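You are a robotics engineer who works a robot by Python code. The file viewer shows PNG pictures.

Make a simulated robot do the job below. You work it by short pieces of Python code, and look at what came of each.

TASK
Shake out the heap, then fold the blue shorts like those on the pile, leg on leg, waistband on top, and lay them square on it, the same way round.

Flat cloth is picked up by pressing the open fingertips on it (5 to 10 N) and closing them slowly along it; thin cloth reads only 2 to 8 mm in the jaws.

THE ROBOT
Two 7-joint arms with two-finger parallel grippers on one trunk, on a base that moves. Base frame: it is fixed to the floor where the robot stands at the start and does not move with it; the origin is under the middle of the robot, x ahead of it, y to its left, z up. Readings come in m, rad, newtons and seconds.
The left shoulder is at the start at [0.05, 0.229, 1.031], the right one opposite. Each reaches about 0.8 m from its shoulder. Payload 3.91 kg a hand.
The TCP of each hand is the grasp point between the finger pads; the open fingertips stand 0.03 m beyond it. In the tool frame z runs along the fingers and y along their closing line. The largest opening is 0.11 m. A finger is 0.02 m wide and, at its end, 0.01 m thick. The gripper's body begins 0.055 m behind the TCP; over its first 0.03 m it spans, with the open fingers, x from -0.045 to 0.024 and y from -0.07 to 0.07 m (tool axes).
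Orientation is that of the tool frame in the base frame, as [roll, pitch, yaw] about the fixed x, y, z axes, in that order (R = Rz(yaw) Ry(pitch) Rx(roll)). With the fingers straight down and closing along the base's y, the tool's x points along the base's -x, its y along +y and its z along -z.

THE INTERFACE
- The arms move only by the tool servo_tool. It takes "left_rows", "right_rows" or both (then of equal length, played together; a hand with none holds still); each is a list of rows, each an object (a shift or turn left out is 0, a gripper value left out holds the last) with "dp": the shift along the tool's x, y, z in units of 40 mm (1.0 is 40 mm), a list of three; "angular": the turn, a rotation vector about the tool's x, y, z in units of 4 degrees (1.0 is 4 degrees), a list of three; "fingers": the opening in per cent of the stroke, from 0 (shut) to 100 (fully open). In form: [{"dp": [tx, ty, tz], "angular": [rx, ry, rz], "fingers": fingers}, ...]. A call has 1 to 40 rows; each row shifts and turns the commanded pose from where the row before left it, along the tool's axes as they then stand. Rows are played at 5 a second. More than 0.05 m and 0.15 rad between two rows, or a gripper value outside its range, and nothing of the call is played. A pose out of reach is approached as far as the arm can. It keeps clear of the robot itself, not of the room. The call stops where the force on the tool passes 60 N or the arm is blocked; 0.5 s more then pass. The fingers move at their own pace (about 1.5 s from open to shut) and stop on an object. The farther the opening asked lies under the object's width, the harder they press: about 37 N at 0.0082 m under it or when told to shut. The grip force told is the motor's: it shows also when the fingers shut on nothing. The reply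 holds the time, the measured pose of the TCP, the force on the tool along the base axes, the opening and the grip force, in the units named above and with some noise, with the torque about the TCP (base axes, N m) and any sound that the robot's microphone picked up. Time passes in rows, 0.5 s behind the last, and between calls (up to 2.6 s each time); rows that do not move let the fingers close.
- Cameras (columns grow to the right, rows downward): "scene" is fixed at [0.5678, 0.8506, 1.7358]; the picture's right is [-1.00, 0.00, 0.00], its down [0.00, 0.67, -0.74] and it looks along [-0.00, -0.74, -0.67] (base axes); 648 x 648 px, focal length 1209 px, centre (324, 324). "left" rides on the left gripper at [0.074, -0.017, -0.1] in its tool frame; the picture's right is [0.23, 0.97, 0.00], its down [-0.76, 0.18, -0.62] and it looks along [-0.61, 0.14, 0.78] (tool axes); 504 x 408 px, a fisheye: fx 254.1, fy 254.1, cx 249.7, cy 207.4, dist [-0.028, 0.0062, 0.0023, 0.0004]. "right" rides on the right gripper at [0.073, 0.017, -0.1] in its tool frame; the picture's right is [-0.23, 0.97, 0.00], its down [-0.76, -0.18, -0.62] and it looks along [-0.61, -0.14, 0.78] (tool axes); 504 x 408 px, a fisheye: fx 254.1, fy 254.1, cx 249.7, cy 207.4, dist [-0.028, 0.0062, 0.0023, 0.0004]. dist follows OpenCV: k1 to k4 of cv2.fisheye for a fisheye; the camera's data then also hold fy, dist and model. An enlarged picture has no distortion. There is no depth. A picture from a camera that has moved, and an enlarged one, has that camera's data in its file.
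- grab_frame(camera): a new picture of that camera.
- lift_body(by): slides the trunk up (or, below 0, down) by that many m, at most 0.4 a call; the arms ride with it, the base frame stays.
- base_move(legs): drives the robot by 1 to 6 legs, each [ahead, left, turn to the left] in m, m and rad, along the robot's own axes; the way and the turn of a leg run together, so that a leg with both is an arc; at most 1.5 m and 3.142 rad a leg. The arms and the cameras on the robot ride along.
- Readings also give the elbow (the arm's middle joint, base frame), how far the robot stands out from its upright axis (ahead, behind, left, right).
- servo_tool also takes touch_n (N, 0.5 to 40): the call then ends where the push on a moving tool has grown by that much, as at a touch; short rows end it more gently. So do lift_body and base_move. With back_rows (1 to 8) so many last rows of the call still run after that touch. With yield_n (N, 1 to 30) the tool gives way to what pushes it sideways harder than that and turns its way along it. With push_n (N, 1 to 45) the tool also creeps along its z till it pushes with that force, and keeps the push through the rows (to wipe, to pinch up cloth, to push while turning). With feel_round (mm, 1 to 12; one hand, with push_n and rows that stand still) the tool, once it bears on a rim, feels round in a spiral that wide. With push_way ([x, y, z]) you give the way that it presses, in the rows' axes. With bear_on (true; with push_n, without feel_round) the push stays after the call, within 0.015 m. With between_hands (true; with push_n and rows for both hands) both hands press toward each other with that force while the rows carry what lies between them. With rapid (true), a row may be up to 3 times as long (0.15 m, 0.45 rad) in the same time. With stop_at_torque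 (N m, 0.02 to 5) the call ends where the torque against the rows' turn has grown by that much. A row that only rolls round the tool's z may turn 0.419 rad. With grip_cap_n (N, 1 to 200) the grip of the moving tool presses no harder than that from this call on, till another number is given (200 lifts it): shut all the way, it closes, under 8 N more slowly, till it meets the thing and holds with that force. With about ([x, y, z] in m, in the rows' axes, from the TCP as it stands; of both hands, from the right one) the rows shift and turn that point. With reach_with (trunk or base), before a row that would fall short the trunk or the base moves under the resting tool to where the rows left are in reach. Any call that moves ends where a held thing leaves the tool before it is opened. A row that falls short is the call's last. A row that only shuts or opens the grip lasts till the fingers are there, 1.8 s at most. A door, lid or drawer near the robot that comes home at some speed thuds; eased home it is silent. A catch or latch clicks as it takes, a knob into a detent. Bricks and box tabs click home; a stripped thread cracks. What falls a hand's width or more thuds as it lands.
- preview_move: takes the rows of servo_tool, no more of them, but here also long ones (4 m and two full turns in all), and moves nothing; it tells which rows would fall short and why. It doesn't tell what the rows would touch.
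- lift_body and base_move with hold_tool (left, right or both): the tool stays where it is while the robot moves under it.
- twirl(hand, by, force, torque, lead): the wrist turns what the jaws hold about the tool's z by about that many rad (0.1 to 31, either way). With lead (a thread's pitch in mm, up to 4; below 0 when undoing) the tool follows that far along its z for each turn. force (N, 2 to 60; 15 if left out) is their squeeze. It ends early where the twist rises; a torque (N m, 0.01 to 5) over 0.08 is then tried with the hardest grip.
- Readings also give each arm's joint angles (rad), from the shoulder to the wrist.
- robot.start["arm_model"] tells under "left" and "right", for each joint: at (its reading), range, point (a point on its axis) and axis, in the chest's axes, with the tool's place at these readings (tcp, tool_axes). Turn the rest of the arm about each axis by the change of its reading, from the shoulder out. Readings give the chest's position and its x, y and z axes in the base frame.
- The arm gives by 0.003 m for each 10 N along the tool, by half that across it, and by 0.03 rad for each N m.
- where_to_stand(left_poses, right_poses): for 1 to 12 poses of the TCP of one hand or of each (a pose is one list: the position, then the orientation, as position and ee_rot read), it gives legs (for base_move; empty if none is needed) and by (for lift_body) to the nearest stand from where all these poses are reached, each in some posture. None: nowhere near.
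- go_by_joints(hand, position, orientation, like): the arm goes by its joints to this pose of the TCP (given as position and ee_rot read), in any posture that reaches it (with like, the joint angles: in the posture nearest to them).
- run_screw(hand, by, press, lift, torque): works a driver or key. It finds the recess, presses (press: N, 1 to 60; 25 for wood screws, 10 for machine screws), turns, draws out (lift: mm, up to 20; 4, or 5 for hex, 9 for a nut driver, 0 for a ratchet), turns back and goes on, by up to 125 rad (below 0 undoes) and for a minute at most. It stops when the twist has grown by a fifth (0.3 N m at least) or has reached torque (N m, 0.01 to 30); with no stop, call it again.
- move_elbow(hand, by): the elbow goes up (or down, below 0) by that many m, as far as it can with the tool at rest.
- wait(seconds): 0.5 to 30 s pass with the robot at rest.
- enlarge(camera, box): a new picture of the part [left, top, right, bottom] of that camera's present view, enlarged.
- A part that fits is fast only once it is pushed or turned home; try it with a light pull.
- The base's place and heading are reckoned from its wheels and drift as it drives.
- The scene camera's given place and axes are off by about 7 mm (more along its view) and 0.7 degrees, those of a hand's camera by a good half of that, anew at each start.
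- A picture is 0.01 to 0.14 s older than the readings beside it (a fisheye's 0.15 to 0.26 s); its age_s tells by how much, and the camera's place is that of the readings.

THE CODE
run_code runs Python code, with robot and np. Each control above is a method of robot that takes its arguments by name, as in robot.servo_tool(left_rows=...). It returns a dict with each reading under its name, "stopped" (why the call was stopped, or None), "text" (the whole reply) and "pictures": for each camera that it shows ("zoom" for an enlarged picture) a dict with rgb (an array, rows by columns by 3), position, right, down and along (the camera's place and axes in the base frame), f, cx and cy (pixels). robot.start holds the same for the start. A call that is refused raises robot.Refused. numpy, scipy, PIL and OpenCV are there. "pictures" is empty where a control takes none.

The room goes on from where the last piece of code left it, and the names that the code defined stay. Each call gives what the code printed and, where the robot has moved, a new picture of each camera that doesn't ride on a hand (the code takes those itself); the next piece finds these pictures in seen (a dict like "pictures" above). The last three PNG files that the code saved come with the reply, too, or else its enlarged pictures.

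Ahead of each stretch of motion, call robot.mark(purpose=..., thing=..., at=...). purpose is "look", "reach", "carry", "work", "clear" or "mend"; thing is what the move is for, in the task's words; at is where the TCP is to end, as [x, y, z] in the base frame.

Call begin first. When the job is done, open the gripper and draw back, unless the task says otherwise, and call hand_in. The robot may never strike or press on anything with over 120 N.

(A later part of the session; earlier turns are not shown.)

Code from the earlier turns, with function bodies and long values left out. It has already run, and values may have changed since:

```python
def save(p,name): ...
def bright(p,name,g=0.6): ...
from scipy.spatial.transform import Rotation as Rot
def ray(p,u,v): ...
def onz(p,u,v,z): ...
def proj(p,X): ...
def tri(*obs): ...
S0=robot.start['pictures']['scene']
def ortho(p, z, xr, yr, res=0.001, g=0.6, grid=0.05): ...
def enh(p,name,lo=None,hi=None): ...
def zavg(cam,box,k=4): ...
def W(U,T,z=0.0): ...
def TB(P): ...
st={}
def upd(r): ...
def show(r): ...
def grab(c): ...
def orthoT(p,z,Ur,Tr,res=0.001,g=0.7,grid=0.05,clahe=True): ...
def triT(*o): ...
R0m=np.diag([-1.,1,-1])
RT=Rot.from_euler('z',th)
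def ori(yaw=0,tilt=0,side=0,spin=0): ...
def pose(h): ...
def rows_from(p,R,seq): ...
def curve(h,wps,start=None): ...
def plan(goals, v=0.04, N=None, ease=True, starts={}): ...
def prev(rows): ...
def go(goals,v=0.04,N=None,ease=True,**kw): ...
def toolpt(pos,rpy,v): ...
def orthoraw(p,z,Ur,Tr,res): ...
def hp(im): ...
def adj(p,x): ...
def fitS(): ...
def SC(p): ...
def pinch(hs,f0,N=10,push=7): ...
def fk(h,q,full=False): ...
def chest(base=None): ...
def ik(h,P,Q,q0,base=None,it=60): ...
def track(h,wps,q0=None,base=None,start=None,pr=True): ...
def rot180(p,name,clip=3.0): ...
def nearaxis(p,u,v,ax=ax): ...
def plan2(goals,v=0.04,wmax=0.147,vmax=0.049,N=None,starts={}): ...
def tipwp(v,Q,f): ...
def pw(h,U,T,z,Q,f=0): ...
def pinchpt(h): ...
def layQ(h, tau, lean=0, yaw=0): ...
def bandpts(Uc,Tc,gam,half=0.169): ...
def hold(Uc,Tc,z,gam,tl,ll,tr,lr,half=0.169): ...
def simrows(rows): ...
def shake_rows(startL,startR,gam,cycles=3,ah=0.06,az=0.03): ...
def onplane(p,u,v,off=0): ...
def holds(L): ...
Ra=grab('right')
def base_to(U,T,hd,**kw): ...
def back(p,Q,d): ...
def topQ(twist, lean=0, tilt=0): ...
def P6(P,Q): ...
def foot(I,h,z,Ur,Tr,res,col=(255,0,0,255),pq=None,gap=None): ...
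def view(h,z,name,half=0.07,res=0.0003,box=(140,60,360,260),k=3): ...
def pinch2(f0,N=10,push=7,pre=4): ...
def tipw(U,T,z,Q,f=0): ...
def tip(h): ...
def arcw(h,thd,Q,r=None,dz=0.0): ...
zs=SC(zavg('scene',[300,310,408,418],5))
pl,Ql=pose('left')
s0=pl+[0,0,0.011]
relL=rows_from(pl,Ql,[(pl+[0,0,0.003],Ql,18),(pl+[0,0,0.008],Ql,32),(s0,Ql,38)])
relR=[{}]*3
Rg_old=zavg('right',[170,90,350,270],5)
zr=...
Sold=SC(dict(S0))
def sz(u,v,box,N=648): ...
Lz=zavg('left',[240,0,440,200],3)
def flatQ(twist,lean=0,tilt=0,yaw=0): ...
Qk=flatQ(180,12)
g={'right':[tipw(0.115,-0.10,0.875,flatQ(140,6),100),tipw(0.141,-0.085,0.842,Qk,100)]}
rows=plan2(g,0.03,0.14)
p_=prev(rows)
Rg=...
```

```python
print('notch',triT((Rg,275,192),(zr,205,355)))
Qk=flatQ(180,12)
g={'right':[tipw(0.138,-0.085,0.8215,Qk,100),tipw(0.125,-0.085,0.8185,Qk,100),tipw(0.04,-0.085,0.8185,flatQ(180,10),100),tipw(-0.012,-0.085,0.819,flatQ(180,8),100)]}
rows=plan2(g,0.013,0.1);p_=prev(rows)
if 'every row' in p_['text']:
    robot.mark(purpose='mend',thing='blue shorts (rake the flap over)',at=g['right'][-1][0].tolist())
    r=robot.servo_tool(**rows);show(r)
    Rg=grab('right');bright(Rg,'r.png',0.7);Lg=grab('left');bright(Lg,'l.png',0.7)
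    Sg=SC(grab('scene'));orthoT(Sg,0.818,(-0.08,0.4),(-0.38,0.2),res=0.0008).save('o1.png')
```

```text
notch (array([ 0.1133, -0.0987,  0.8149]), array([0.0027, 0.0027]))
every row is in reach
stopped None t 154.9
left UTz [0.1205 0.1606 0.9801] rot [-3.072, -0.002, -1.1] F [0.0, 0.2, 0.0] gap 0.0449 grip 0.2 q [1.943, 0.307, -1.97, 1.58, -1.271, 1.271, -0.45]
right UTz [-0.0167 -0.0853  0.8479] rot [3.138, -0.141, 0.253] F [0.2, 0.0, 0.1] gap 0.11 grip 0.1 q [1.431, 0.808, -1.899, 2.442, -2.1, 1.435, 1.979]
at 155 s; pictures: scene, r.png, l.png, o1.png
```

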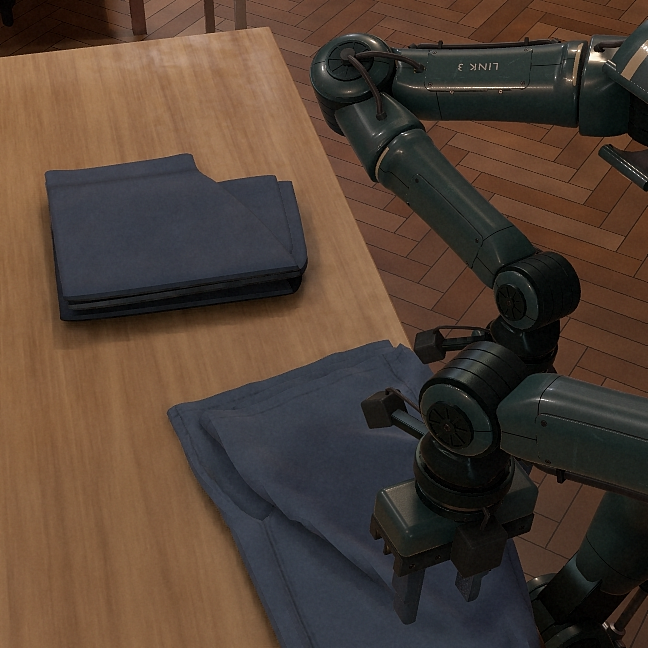

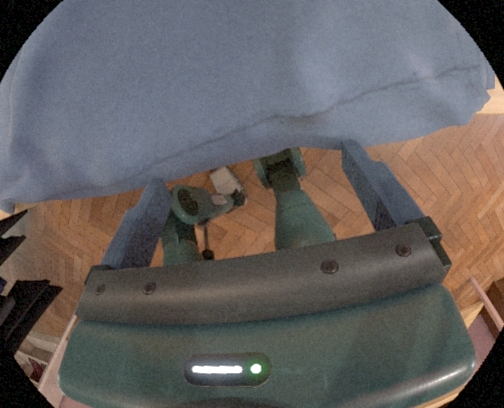

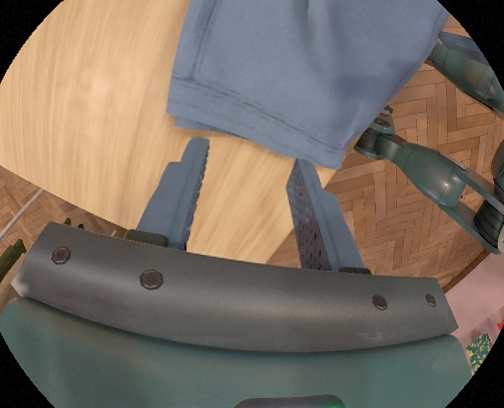

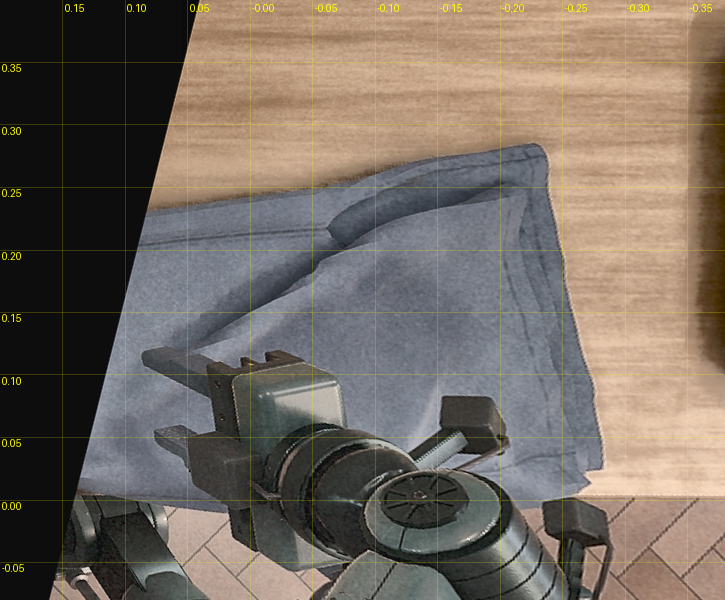

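```python
g={'right':[tipw(-0.02,-0.085,0.86,flatQ(180,5),100),tipw(0.10,-0.09,0.93,flatQ(180,2),70),tipw(0.235,-0.09,0.94,flatQ(180,0),40)]}
rows=plan2(g,0.04,0.14);p_=prev(rows)
if 'every row' in p_['text']:
    robot.mark(purpose='mend',thing='blue shorts (draw the crotch back to the centre line)',at=W(0.22,-0.06,0.85).tolist())
    r=robot.servo_tool(**rows);show(r)
    Rg=grab('right');bright(Rg,'r.png',0.7);Lg=grab('left')
    Rz=dict(Rg);Rz['rgb']=np.mean([np.asarray(grab('right')['rgb'],float) for _ in range(8)],0)
    orthoT(Rz,0.817,(-0.05,0.34),(-0.34,0.26),res=0.0007).save('o1.png')
    orthoT(Lg,0.817,(-0.05,0.3),(0.0,0.28),res=0.0006).save('o2.png')
```

```text
every row is in reach
stopped None t 157.9
left UTz [0.1205 0.1607 0.98  ] rot [-3.072, -0.002, -1.1] F [0.0, 0.4, 0.2] gap 0.0449 grip 0.0 q [1.941, 0.307, -1.97, 1.581, -1.272, 1.269, -0.45]
right UTz [ 0.2353 -0.0901  0.9698] rot [3.14, 0.0, 0.251] F [0.0, -0.4, 0.1] gap 0.044 grip 0.0 q [1.658, 0.723, -1.641, 1.487, -1.506, 1.567, 1.031]
at 158 s; pictures: scene, r.png, o1.png, o2.png
```

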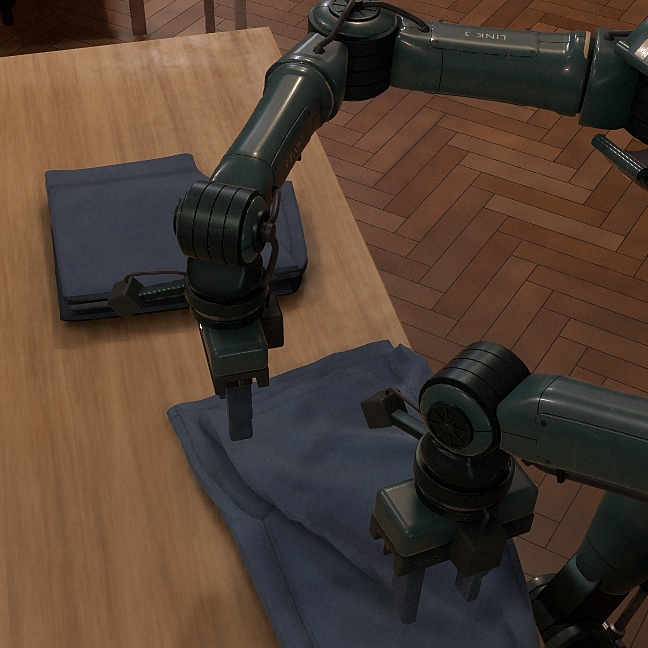

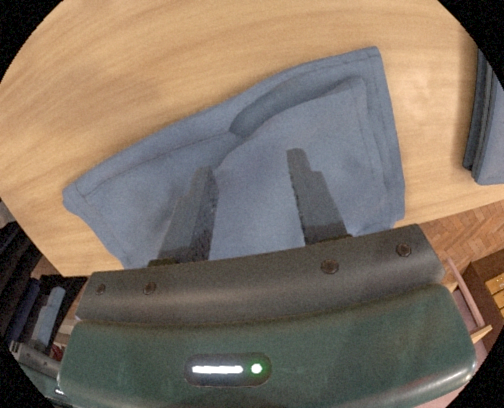

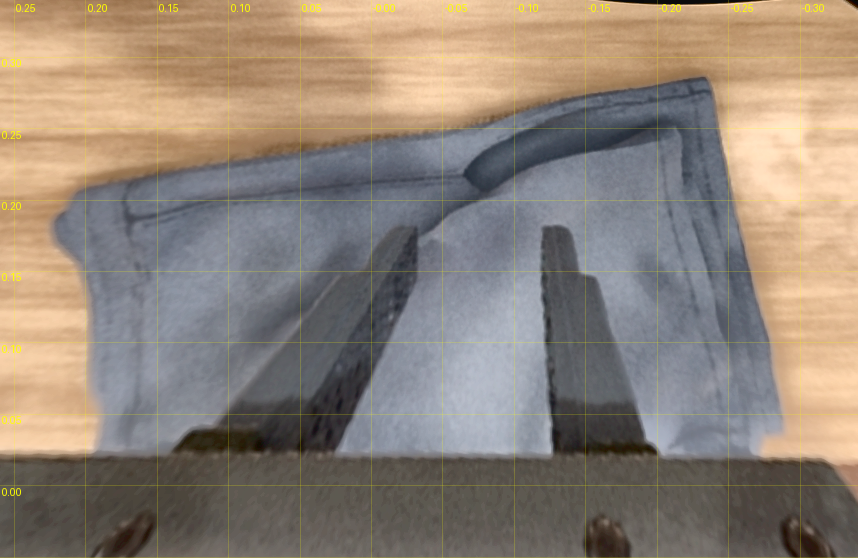

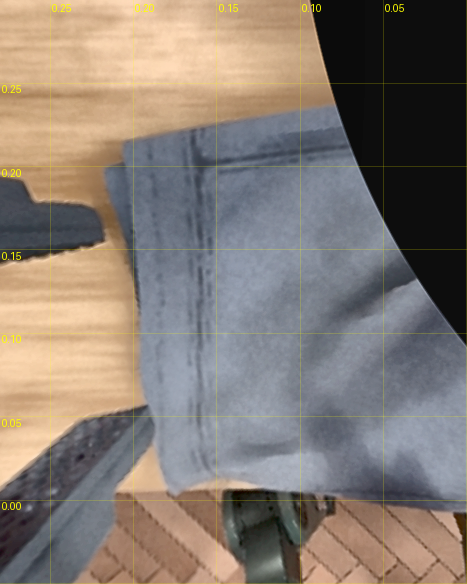

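```python
Qn=flatQ(90,-8,0,18)
dn=np.array([np.cos(np.radians(18)),np.sin(np.radians(18))])
gapn=0.05
cn=np.array([0.228,-0.089])+dn*(gapn/2+0.005)
g={'right':[tipw(*(cn+dn*0.006),0.852,Qn,gapn/0.11*100)]}
track('right',g['right'])
rows=plan2(g,0.03,0.14);p_=prev(rows)
if 'every row' in p_['text']:
    r=robot.servo_tool(**rows);show(r)
    Rn=view('right',0.815,'o1.png',half=0.08,box=(130,30,380,260),k=5);enh(Rn,'z1.png')
```

```text
right [ 0.27 -0.08  0.88] q [ 1.51  0.52 -1.71  1.11 -1.47  1.52  2.1 ] err 0.000 elbow [ 0.08 -0.28  1.12]
every row is in reach
stopped None t 160.6
left UTz [0.1205 0.1606 0.9801] rot [-3.072, -0.002, -1.1] F [-0.1, 0.3, 0.2] gap 0.0449 grip 0.1 q [1.941, 0.307, -1.97, 1.581, -1.272, 1.269, -0.45]
right UTz [ 0.2667 -0.077   0.8825] rot [2.999, 0.0, -1.011] F [0.2, -0.3, -0.2] gap 0.0499 grip 0.1 q [1.499, 0.522, -1.684, 1.1, -1.485, 1.532, 2.103]
at 161 s; pictures: scene, o1.png, z1.png
```

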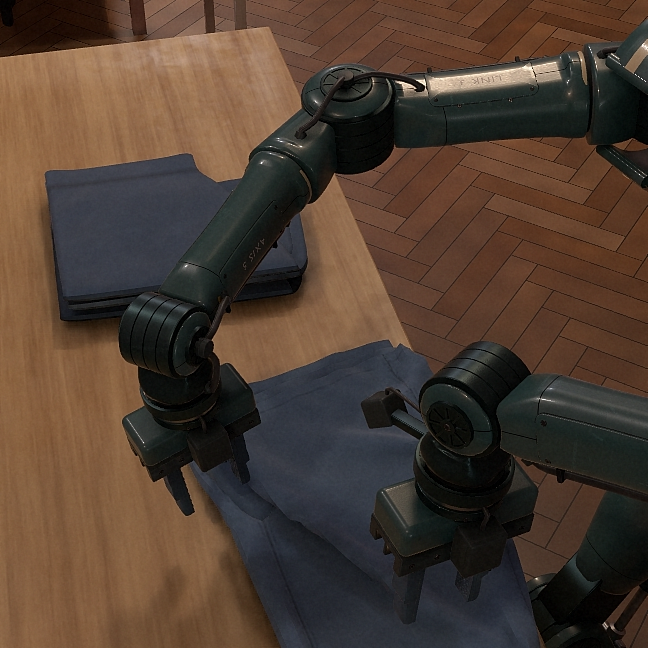

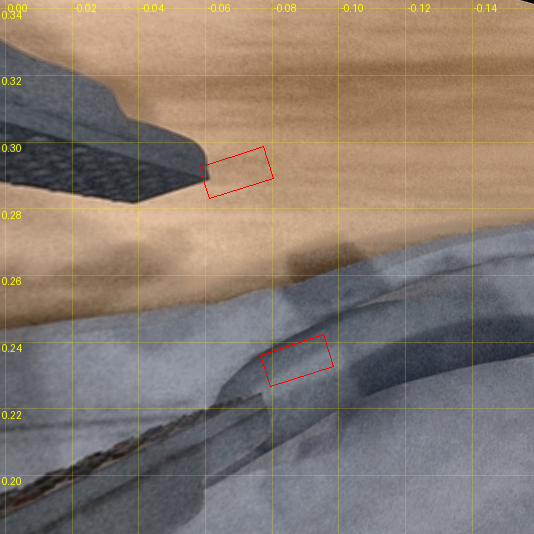

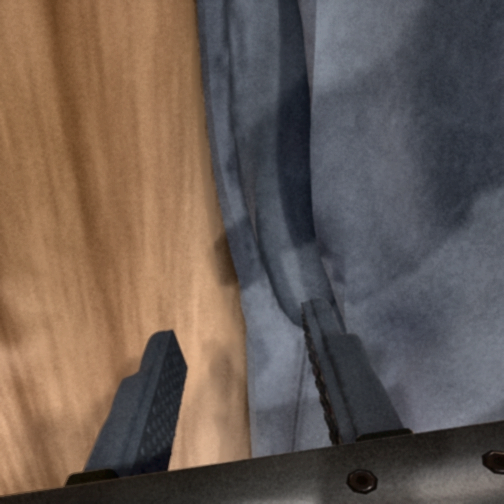

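```python
Qn=flatQ(90,1,0,18)
cn=np.array([0.2255,-0.087])+dn*(gapn/2+0.005)
g={'right':[tipw(*(cn+dn*0.002),0.83,flatQ(90,-2,0,18),45.5),tipw(*cn,0.8125,Qn,45.5)]}
rows=plan2(g,0.012,0.1)
p0,_Q,_f=g['right'][-1]
seq=[]
N=8
for i in range(1,N+1):
    s=i/N;seq.append((tipw(*(cn+dn*0.02*s),0.8122,Qn)[0],Qn,45.5*(1-s)))
seq+=[(seq[-1][0],Qn,0)]*2
rows={'right_rows':rows['right_rows']+rows_from(p0,Qn,seq)};p_=prev(rows)
if 'every row' in p_['text']:
    r=robot.servo_tool(**rows);show(r);print(tip('right'))
    Rn=view('right',0.815,'o1.png',half=0.08,box=(130,30,380,260),k=5);enh(Rn,'z1.png')
    Sg=SC(grab('scene'));orthoT(Sg,0.818,(-0.08,0.4),(-0.38,0.2),res=0.0008).save('o2.png')
```

```text
every row is in reach
stopped None t 163.9
left UTz [0.1203 0.1607 0.9802] rot [-3.072, -0.002, -1.1] F [0.2, 0.3, 0.2] gap 0.0449 grip 0.1 q [1.944, 0.307, -1.969, 1.58, -1.269, 1.272, -0.45]
right UTz [ 0.2716 -0.0714  0.8437] rot [-3.126, 0.002, -1.004] F [-1.5, -0.9, 1.9] gap 0.0022 grip 34.6 q [1.463, 0.569, -1.738, 1.215, -1.587, 1.312, 2.178]
[ 0.27205295 -0.07117598  0.81370371]
at 164 s; pictures: scene, o1.png, z1.png, o2.png
```

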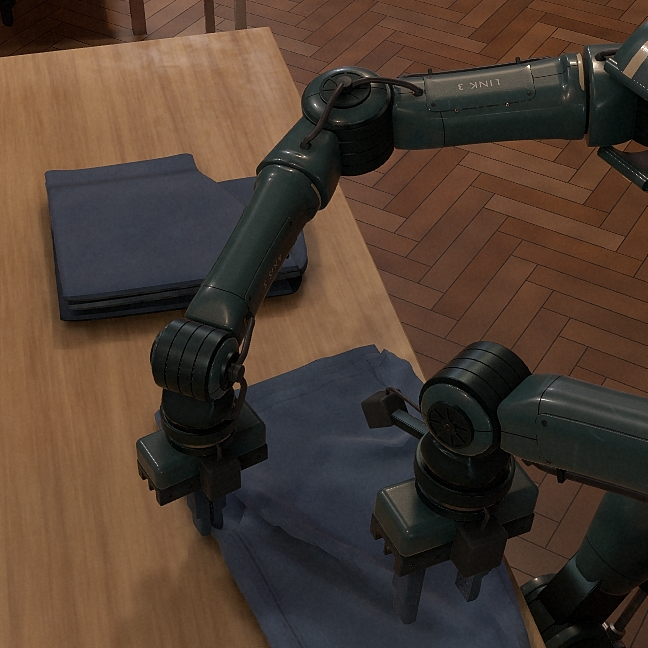

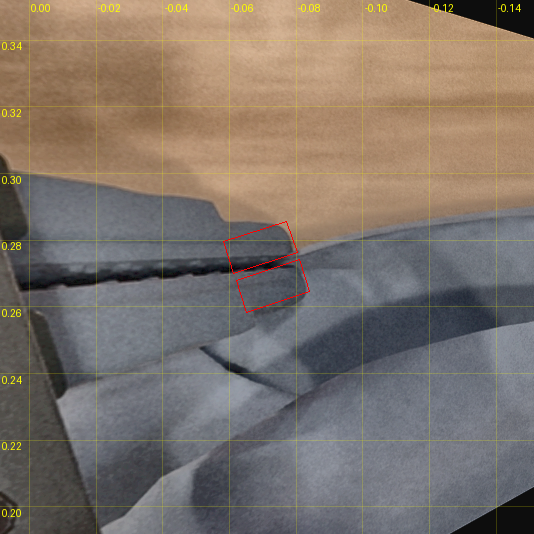

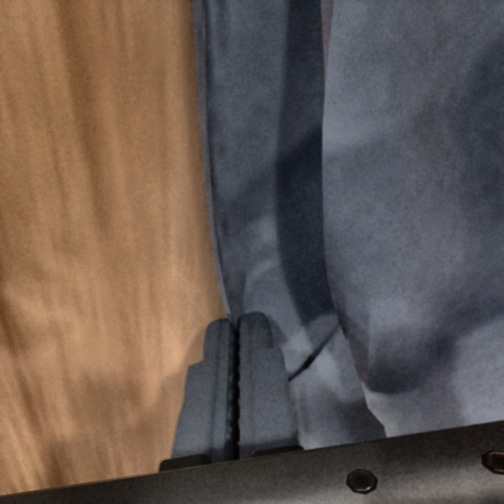

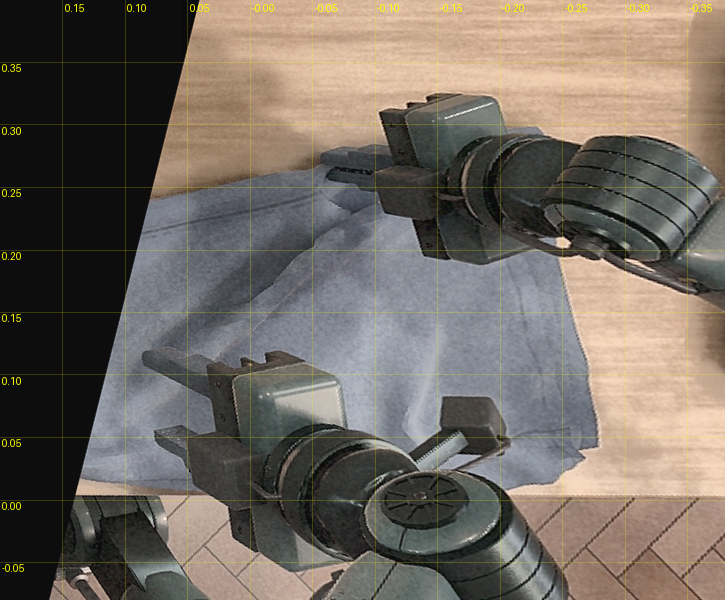

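```python
pr_,Qr=pose('right')
s0=pr_+[0,0,0.012]+RT.apply([0.008,0.002,0])
rel=rows_from(pr_,Qr,[(pr_+[0,0,0.005]+RT.apply([0.004,0.001,0]),Qr,0),(s0,Qr,12),(s0+[0,0,0.003],Qr,22)])
g={'right':[tipw(0.285,-0.068,0.87,Qr,30),tipw(0.25,-0.06,0.95,flatQ(150,0),35),tipw(0.22,-0.05,0.98,flatQ(180,0),40)]}
rows=plan2(g,0.035,0.14,starts={'right':(s0+[0,0,0.003],Qr)});rows={'right_rows':rel+rows['right_rows']};p_=prev(rows)
def avg(c,k=8):
    p=dict(grab(c));p['rgb']=np.mean([np.asarray(grab(c)['rgb'],float) for _ in range(k)],0);return p
if 'every row' in p_['text']:
    robot.mark(purpose='clear',thing='blue shorts (let go of the crotch)',at=g['right'][-1][0].tolist())
    r=robot.servo_tool(**rows);show(r)
    Rz=avg('right');Lg=avg('left',2)
    orthoT(Rz,0.815,(-0.05,0.34),(-0.34,0.26),res=0.0007).save('o1.png')
    orthoT(Lg,0.815,(-0.05,0.3),(0.0,0.28),res=0.0006).save('o2.png')
    Sg=SC(grab('scene'));orthoT(Sg,0.815,(-0.05,0.34),(-0.34,0.26),res=0.0007).save('o3.png')
```

```text
every row is in reach
stopped None t 167.3
left UTz [0.1206 0.1607 0.9799] rot [-3.072, -0.002, -1.1] F [0.4, 0.5, 0.8] gap 0.0449 grip 0.0 q [1.941, 0.307, -1.97, 1.581, -1.272, 1.269, -0.45]
right UTz [ 0.219  -0.0501  1.0087] rot [-3.14, -0.004, 0.252] F [0.2, 0.0, 0.3] gap 0.044 grip 0.1 q [1.721, 0.635, -1.613, 1.489, -1.456, 1.625, 1.124]
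at 167 s; pictures: scene, o1.png, o2.png, o3.png
```

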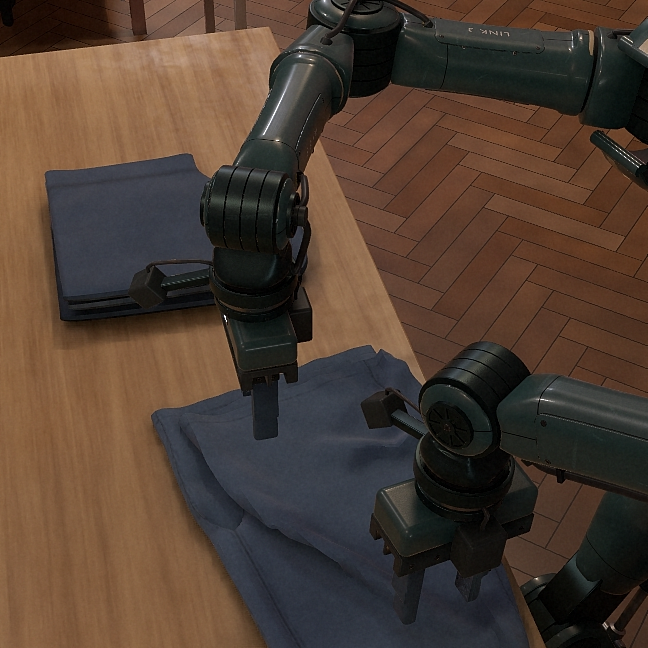

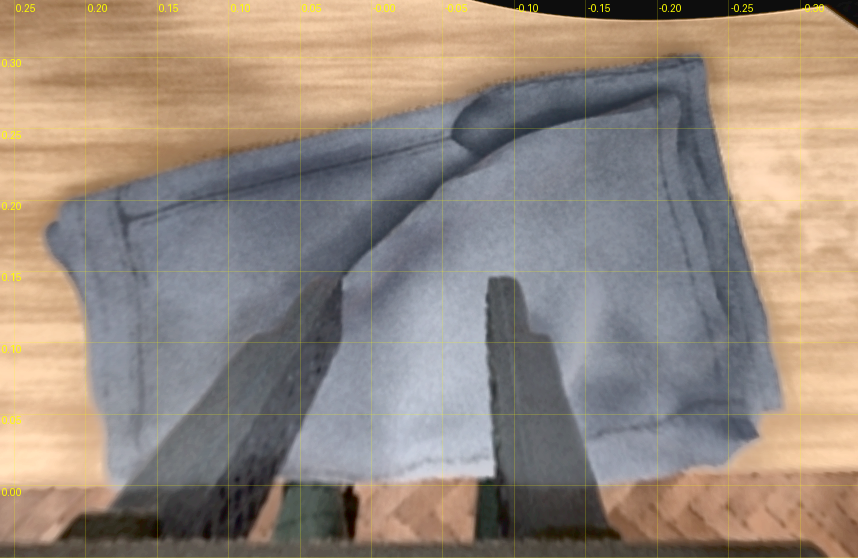

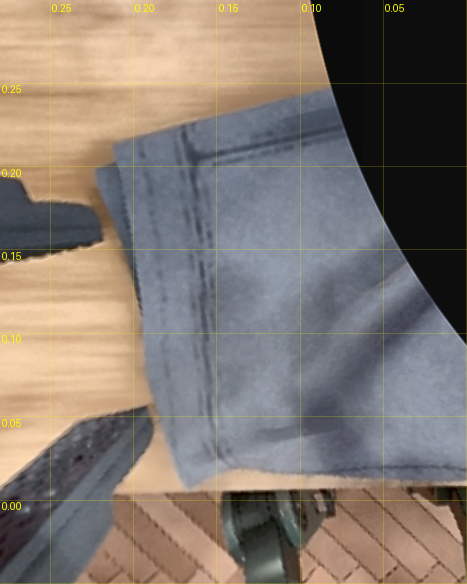

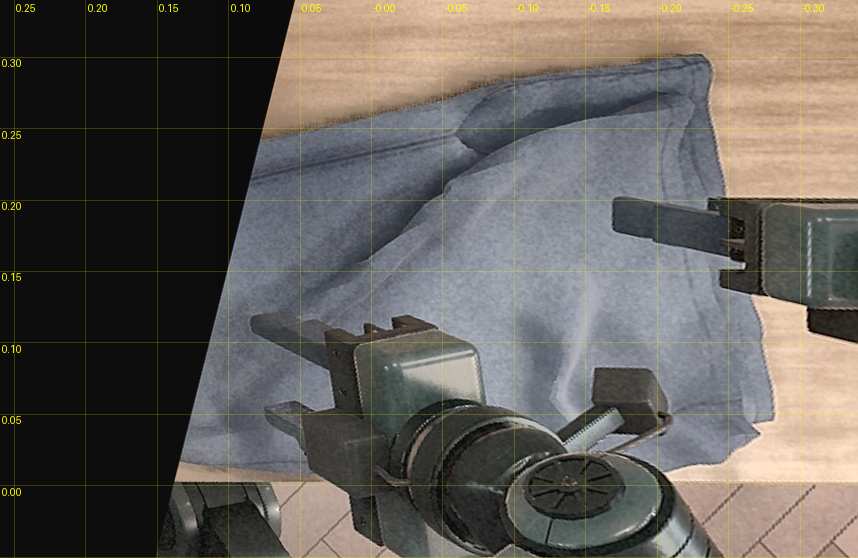

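```python
za=zavg('right',[230,30,400,170],8)
Qn=flatQ(90,0,0,12)
g={'right':[tipw(0.262,-0.178,0.86,Qn,36)]}
rows=plan2(g,0.035,0.14);p_=prev(rows)
if 'every row' in p_['text']:
    robot.mark(purpose='mend',thing='blue shorts (draw the top leg square onto the lower one)',at=W(0.262,-0.178,0.85).tolist())
    r=robot.servo_tool(**rows);show(r)
    Rn=view('right',0.818,'o1.png',half=0.08,box=(120,0,380,260),k=5);enh(Rn,'z1.png');enh(za,'z2.png')
```

```text
every row is in reach
stopped None t 170.8
left UTz [0.1205 0.1607 0.9801] rot [-3.072, -0.002, -1.1] F [0.5, 0.6, 0.3] gap 0.0449 grip 0.0 q [1.941, 0.307, -1.97, 1.581, -1.272, 1.269, -0.45]
right UTz [ 0.2615 -0.1771  0.8902] rot [-3.14, -0.002, -1.115] F [0.2, 0.1, 0.4] gap 0.0392 grip 0.1 q [1.539, 0.871, -1.717, 1.417, -1.567, 1.4, 2.182]
at 171 s; pictures: scene, o1.png, z1.png, z2.png
```

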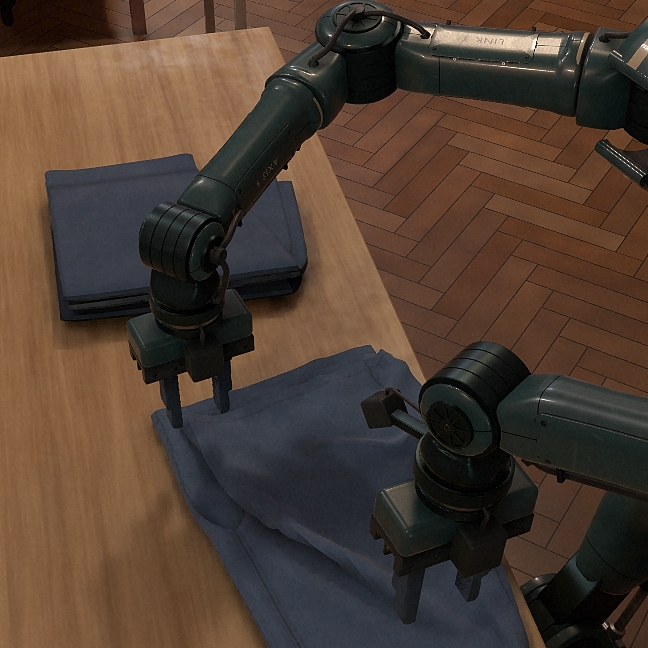

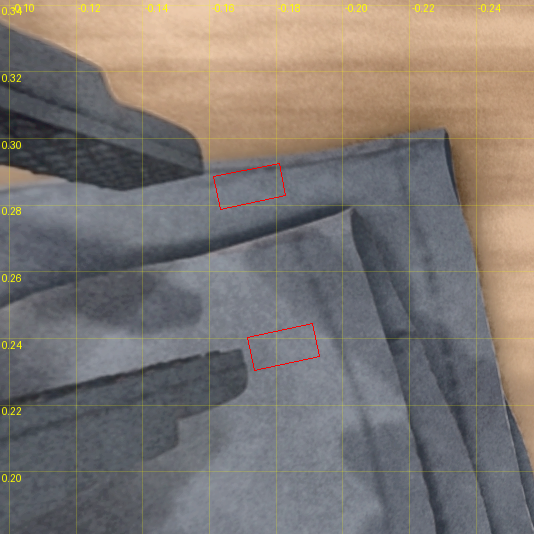

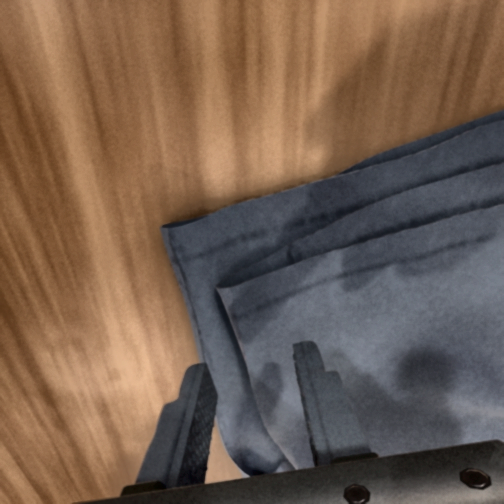

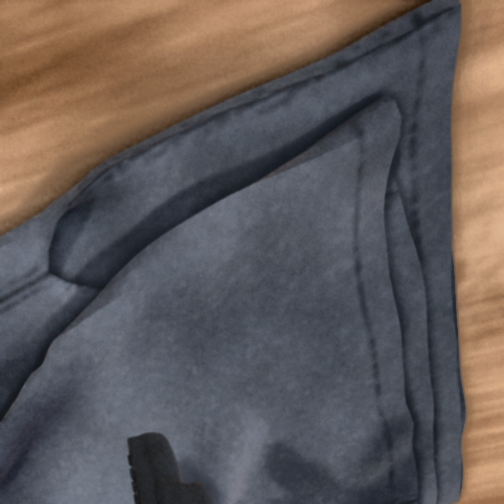

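```python
print('top corner',triT((za,386,97),(Rn,218,290)),triT((za,398,110),(Rn,218,290)))
print('top stitch end',triT((za,358,135),(Rn,234,319)))
print('bottom corner',triT((za,459,2),(Rn,163,227)))
print('bottom stitch',triT((za,420,35),(Rn,180,259)))
print('crotch',triT((za,50,272),(Rn,250,475)))
Sg=SC(zavg('scene',[140,380,260,500],3));enh(Sg,'z1.png')
```

```text
top corner (array([ 0.2768, -0.2035,  0.8268]), array([0.0004, 0.0004])) (array([ 0.274 , -0.2055,  0.8348]), array([0.0024, 0.0024]))
top stitch end (array([ 0.2682, -0.191 ,  0.8339]), array([0.0013, 0.0013]))
bottom corner (array([ 0.3   , -0.2302,  0.8194]), array([0.0012, 0.0012]))
bottom stitch (array([ 0.2938, -0.2167,  0.821 ]), array([0.0014, 0.0014]))
crotch (array([ 0.2549, -0.0582,  0.8248]), array([0.0099, 0.0099]))
at 171 s; pictures: z1.png
```

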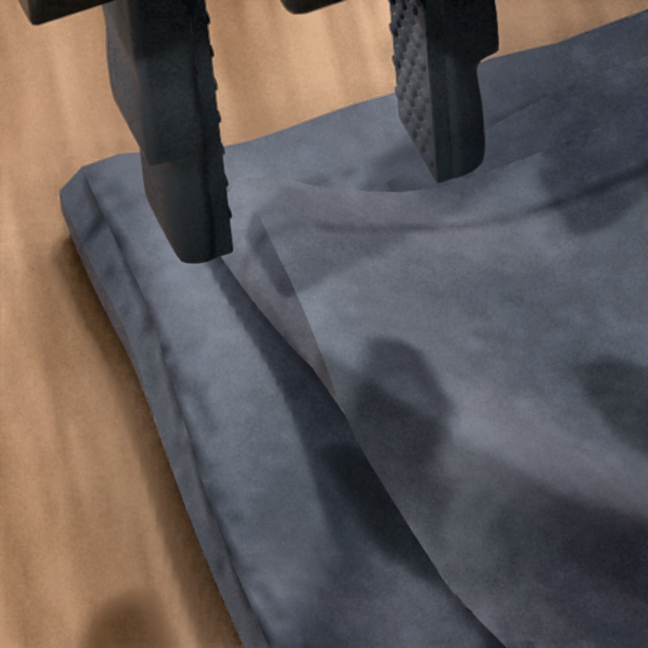

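```python
p1=tipw(0.2605,-0.179,0.8205,Qn)[0]
rows=plan2({'right':[(p1,Qn,36)]},0.015,0.1)
seq=[(p1,Qn,36*(1-i/7)) for i in range(1,8)]+[(p1,Qn,0)]*2
r=robot.servo_tool(right_rows=rows['right_rows']+rows_from(p1,Qn,seq));show(r)
Rn=view('right',0.818,'o1.png',half=0.08,box=(120,0,380,260),k=4);enh(Rn,'z1.png')
```

```text
stopped None t 174.9
left UTz [0.1205 0.1607 0.9801] rot [-3.072, -0.002, -1.1] F [0.3, 0.1, 0.4] gap 0.0449 grip 0.0 q [1.941, 0.307, -1.97, 1.581, -1.272, 1.269, -0.45]
right UTz [ 0.2603 -0.179   0.8513] rot [-3.14, -0.004, -1.117] F [-0.5, -0.2, 0.7] gap 0.0022 grip 37.3 q [1.468, 0.859, -1.731, 1.391, -1.599, 1.325, 2.178]
at 175 s; pictures: scene, o1.png, z1.png
```

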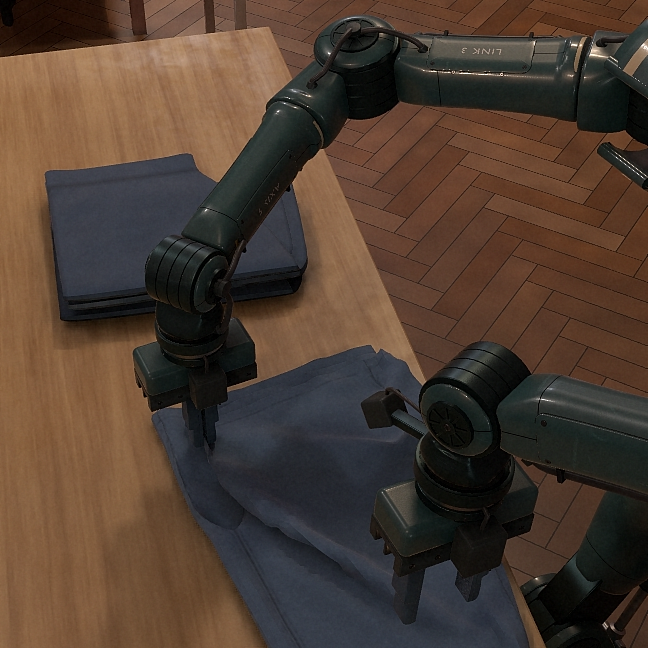

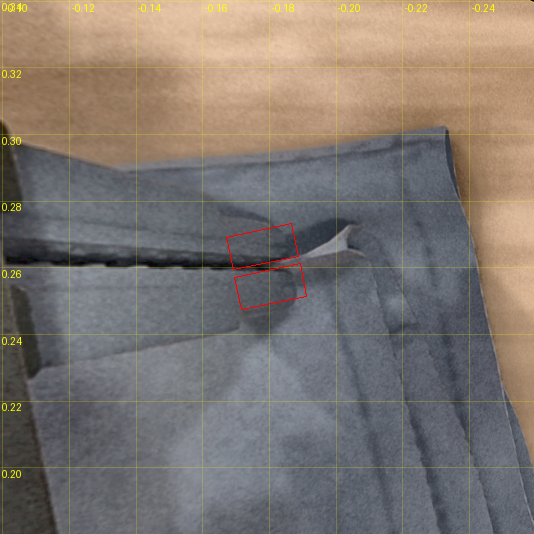

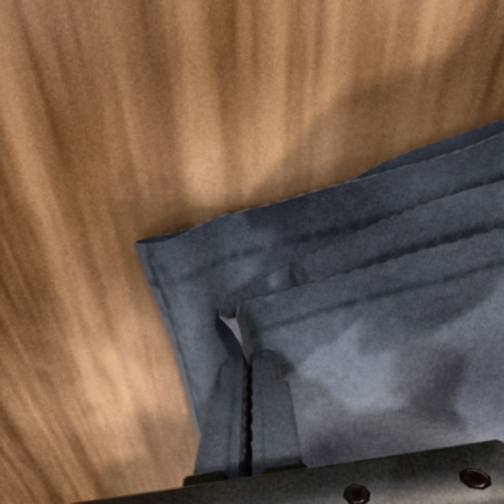

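```python
g={'right':[tipw(0.272,-0.188,0.832,Qn),tipw(0.293,-0.204,0.829,Qn)]}
r=robot.servo_tool(**plan2(g,0.009,0.1));show(r)
Rn=avg('right',5);orthoT(Rn,0.818,(0.0,0.36),(-0.32,0.02),res=0.0006,grid=0.02).save('o1.png')
Sg=SC(grab('scene'));orthoT(Sg,0.815,(-0.05,0.34),(-0.34,0.26),res=0.0007).save('o3.png')
```

```text
stopped None t 177.2
left UTz [0.1205 0.1607 0.9801] rot [-3.072, -0.002, -1.1] F [0.3, 0.3, 0.6] gap 0.0449 grip 0.1 q [1.941, 0.307, -1.97, 1.581, -1.272, 1.269, -0.45]
right UTz [ 0.2933 -0.2045  0.8587] rot [3.141, -0.001, -1.108] F [-0.9, 0.4, 0.5] gap 0.0022 grip 37.1 q [1.47, 0.829, -1.709, 1.213, -1.562, 1.347, 2.016]
at 177 s; pictures: scene, o1.png, o3.png
```

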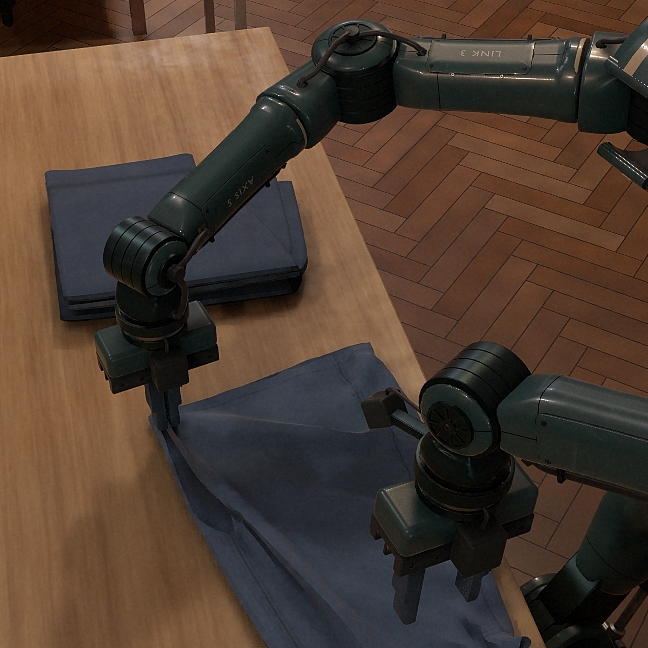

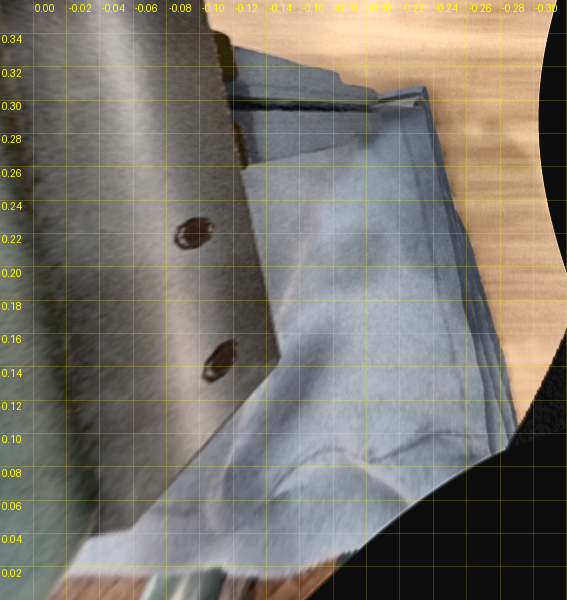

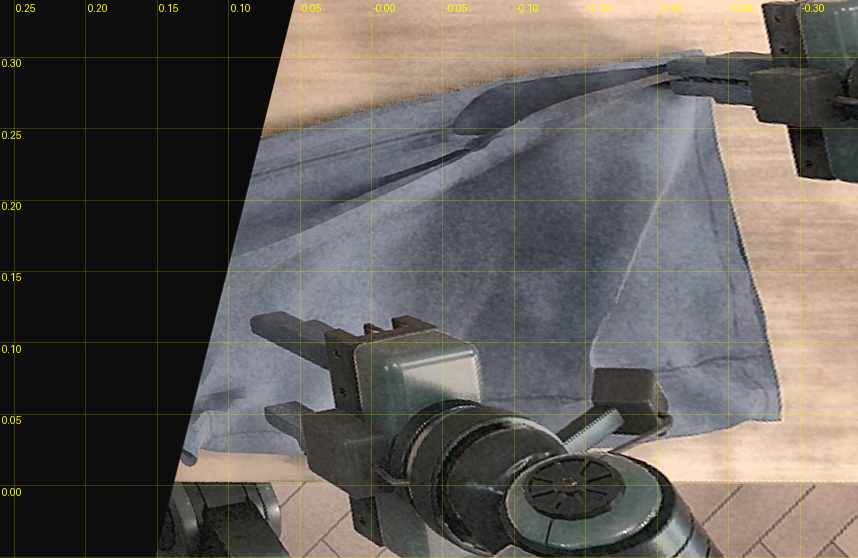

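```python
pr_,Qr=pose('right')
s0=pr_+[0,0,0.002]
rel=rows_from(pr_,Qr,[(pr_-[0,0,0.002],Qr,15),(s0,Qr,28)])
g={'right':[tipw(0.305,-0.2,0.862,Qr,32),tipw(0.25,-0.14,0.95,flatQ(145,0),40),tipw(0.19,-0.05,0.99,flatQ(180,0,0,10),40)]}
rows=plan2(g,0.04,0.14,starts={'right':(s0,Qr)});rows={'right_rows':rel+rows['right_rows']};p_=prev(rows)
if 'every row' in p_['text']:
    robot.mark(purpose='reach',thing='waistband of the blue shorts',at=W(0.05,0.17,0.84).tolist())
    r=robot.servo_tool(**rows);show(r)
    Rz=avg('right');Lg=avg('left',2)
    orthoT(Rz,0.817,(-0.05,0.34),(-0.34,0.26),res=0.0007).save('o1.png')
    orthoT(Lg,0.817,(-0.05,0.3),(0.0,0.28),res=0.0006).save('o2.png')
    Lz=zavg('left',[150,0,420,200],3);enh(Lz,'z1.png')
```

```text
every row is in reach
stopped None t 180.9
left UTz [0.1205 0.1606 0.9801] rot [-3.072, -0.002, -1.1] F [0.2, 0.0, 0.5] gap 0.0449 grip 0.1 q [1.941, 0.307, -1.97, 1.581, -1.272, 1.269, -0.45]
right UTz [ 0.1905 -0.0506  1.0208] rot [-3.138, -0.002, 0.421] F [-0.1, -0.2, 0.2] gap 0.044 grip 0.1 q [1.73, 0.675, -1.573, 1.611, -1.442, 1.658, 1.042]
at 181 s; pictures: scene, o1.png, o2.png, z1.png
```

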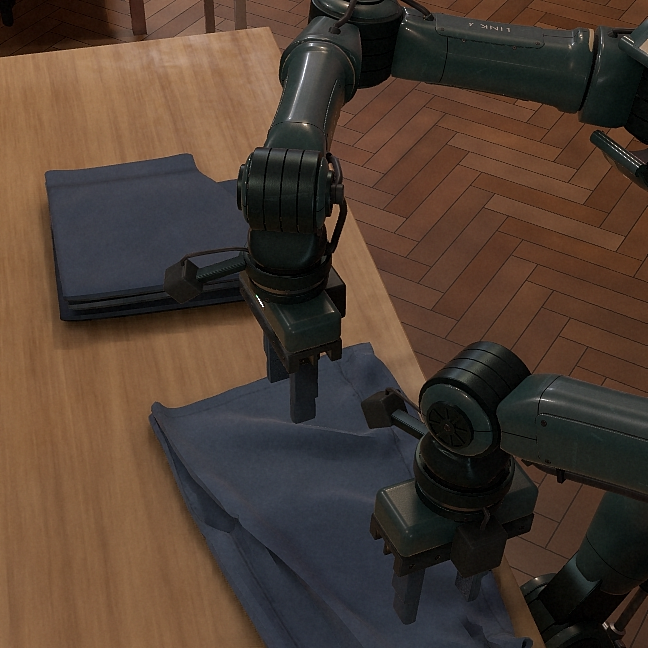

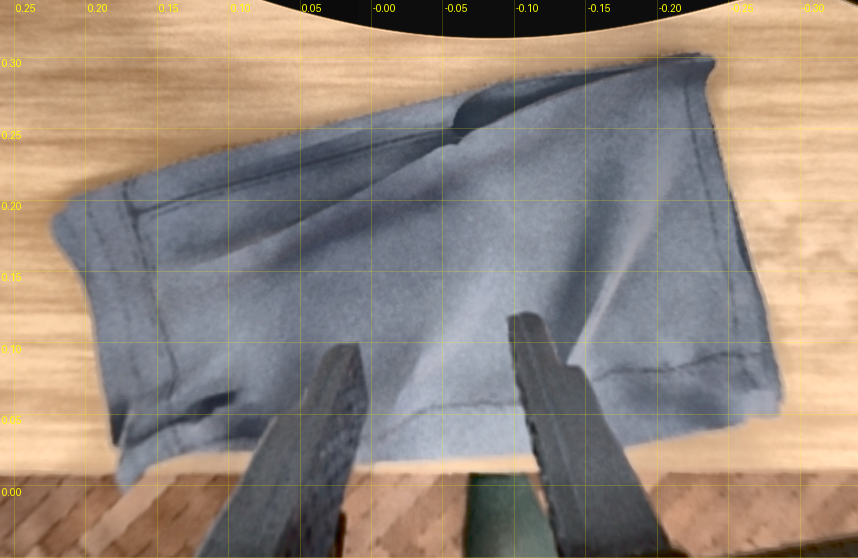

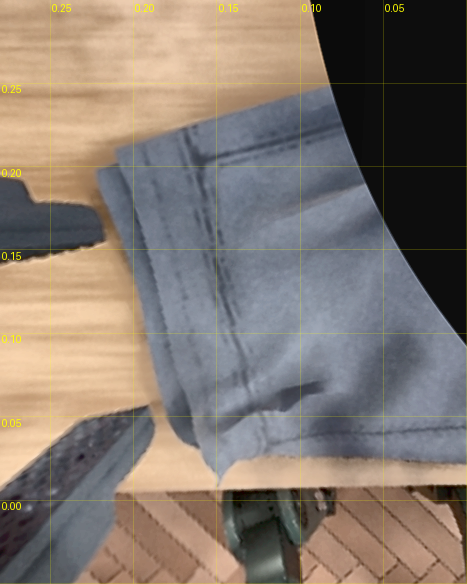

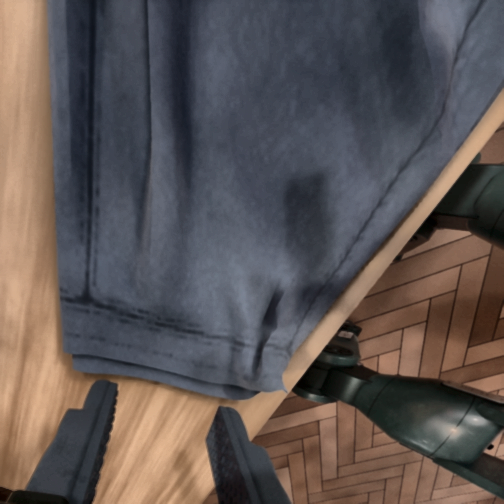

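```python
Sc=SC(S0)
for nm,uv,z in[('wb far',(45.5,171.5),0.849),('wb near',(191,153.5),0.849),('hem1',(276,175.5),0.844),('hem2',(292,181),0.841),('fold near',(298,265),0.849),('fold far',(66,295),0.849),('fold far low',(68,303),0.843),('bot far',(61,320),0.809),('bot near',(297,292),0.809)]:
    print(nm,TB(onz(Sc,*uv,z)).round(3))
print(triT((Sc,292,181),(Ra,441,104)),triT((Sc,276,175.5),(Ra,447,96)),triT((Sc,191,153.5),(Ra,465,63)))
G2=16
def Q2(h,lean,tilt=0): return flatQ(180 if h=='left' else 0,lean,tilt,G2)
g={'left':[tipw(0.17,0.21,0.93,flatQ(125,-2,0,16),36),tipw(0.195,0.21,0.90,flatQ(160,-8,0,16),36),tipw(0.187,0.203,0.865,Q2('left',-12),36)],
   'right':[tipw(0.13,-0.02,0.97,flatQ(240,4,0,16),36),tipw(0.06,0.09,0.92,flatQ(310,10,0,16),36),tipw(0.055,0.165,0.865,Q2('right',12),36)]}
qL=track('left',g['left']);qR=track('right',g['right'])
rows=plan2(g,0.04,0.147);print(len(rows['left_rows']));p_=prev(rows)
```

```text
wb far [ 0.374 -0.665  0.849]
wb near [ 0.185 -0.661  0.849]
hem1 [ 0.085 -0.592  0.844]
hem2 [ 0.067 -0.579  0.841]
fold near [ 0.102 -0.399  0.849]
fold far [ 0.371 -0.41   0.849]
fold far low [ 0.37  -0.402  0.843]
bot far [ 0.381 -0.415  0.809]
bot near [ 0.104 -0.398  0.809]
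(array([ 0.0699, -0.5738,  0.8441]), array([0.0018, 0.0018])) (array([ 0.0942, -0.563 ,  0.8627]), array([0.0033, 0.0033])) (array([ 0.1875, -0.6433,  0.86  ]), array([0.001, 0.001]))
left [0.17 0.21 0.96] q [ 1.86  0.25 -2.03  1.22 -1.14  1.34 -0.1 ] err 0.000 elbow [-0.08  0.36  1.22]
left [0.2  0.21 0.93] q [ 1.74  0.1  -2.08  0.87 -1.02  1.43  0.31] err 0.000 elbow [-0.05  0.32  1.18]
left [0.19 0.2  0.89] q [ 1.67  0.05 -2.12  0.78 -0.97  1.44  0.62] err 0.000 elbow [-0.05  0.3   1.16]
right [ 0.13 -0.02  1.  ] q [ 1.69  0.66 -1.56  1.87 -1.52  1.6   0.15] err 0.000 elbow [ 0.07 -0.32  1.17]
right [0.05 0.09 0.95] q [ 1.63  0.31 -1.65  1.9  -1.71  1.5  -0.68] err 0.000 elbow [ 0.09 -0.21  1.16]
right [0.05 0.16 0.89] q [ 1.58  0.06 -1.77  1.65 -1.79  1.38 -1.52] err 0.000 elbow [ 0.08 -0.14  1.14]
24
every row is in reach
at 181 s; pictures: scene
```

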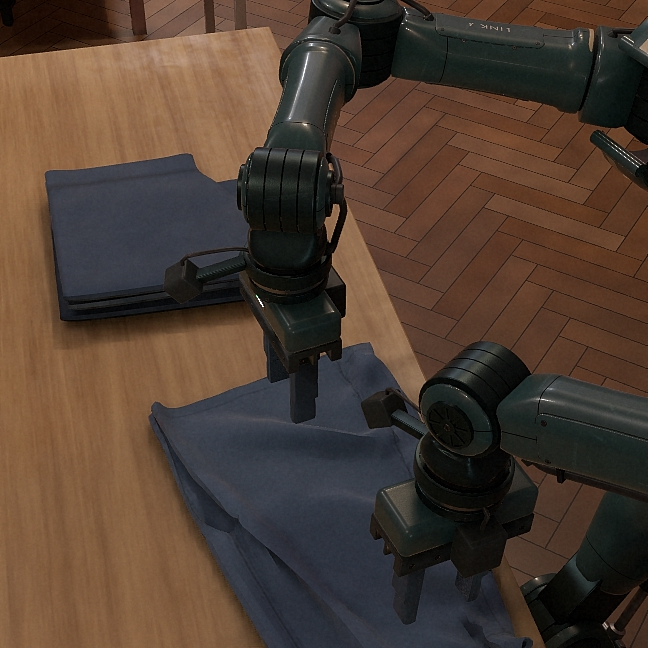

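```python
def armpts(h,p,Q,el):
    pts=[]
    for z in(0.02,-0.02):
        pts.append((p+Q.apply([0,0,z]),0.02))
    for y in(-0.045,0,0.045):
        for z in(-0.08,-0.11): pts.append((p+Q.apply([-0.01,y,z]),0.037))
    for z in(-0.14,-0.19): pts.append((p+Q.apply([0,0,z]),0.052))
    for x in(0.06,0.09): pts.append((p+Q.apply([x,0,-0.115]),0.028))
    w=p+Q.apply([0,0,-0.19])
    for s in np.linspace(0.15,1,7): pts.append((w+(el-w)*s,0.055 if s>0.5 else 0.045))
    return pts
def clearance(rows,base=None,starts=None,qs=None):
    S={h:list((starts or {}).get(h) or pose(h)) for h in('left','right')};q={h:np.array((qs or {}).get(h,st[h+'_joint angles'])) for h in S};out=[];errs=[]
    n_=len(next(iter(rows.values())))
    for i in range(n_):
        P={};E=0
        for h in S:
            r_=rows.get(h+'_rows',[{}]*n_)[i];p,Q=S[h]
            p=p+Q.apply(np.array(r_.get('dp',[0,0,0]))*0.04);Q=Q*Rot.from_rotvec(np.radians(np.array(r_.get('angular',[0,0,0]))*4));S[h]=[p,Q]
            q[h],e,el=ik(h,p,Q,q[h],base,it=25);P[h]=armpts(h,p,Q,W(*el));E=max(E,e)
        out.append(min(np.linalg.norm(a-b)-ra-rb for a,ra in P['left'] for b,rb in P['right']));errs.append(E)
    return np.round(out,3),round(max(errs),3),q,S
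g={'left':[tipw(0.18,0.22,0.93,flatQ(135,-5,0,16),36),tipw(0.195,0.21,0.89,flatQ(172,-11,0,16),36),tipw(0.189,0.204,0.865,Q2('left',-13),36)],
   'right':[tipw(0.12,-0.05,0.97,flatQ(245,4,0,16),36),tipw(0.06,0.05,0.92,flatQ(315,10,0,16),36),tipw(0.054,0.165,0.865,Q2('right',13),36)]}
rows=plan2(g,0.04,0.147);c=clearance(rows);print(c[:2]);p_=prev(rows)
if 'every row' in p_['text'] and c[0].min()>0.012:
    robot.mark(purpose='reach',thing='waistband of the blue shorts',at=W(0.187,0.203,0.84).tolist())
    r=robot.servo_tool(**rows);show(r)
    Le=view('left',0.818,'o1.png');Re=view('right',0.818,'o2.png');enh(Re,'z1.png')
```

```text
(array([0.026, 0.036, 0.061, 0.077, 0.075, 0.083, 0.099, 0.103, 0.098,
       0.099, 0.103, 0.113, 0.128, 0.118, 0.107, 0.1  , 0.097, 0.096,
       0.092, 0.077, 0.064, 0.05 , 0.036, 0.03 ]), np.float64(0.0))
every row is in reach
stopped None t 186.2
left UTz [0.196  0.2059 0.8947] rot [-3.141, 0.223, 0.527] F [0.0, 0.2, 0.2] gap 0.0398 grip 0.0 q [1.655, 0.028, -2.112, 0.728, -0.97, 1.475, 0.59]
right UTz [0.0469 0.1616 0.8939] rot [3.14, 0.224, -2.609] F [-0.1, -0.4, 0.0] gap 0.04 grip 0.0 q [1.567, 0.066, -1.754, 1.672, -1.82, 1.396, -1.504]
at 186 s; pictures: scene, o1.png, o2.png, z1.png
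```

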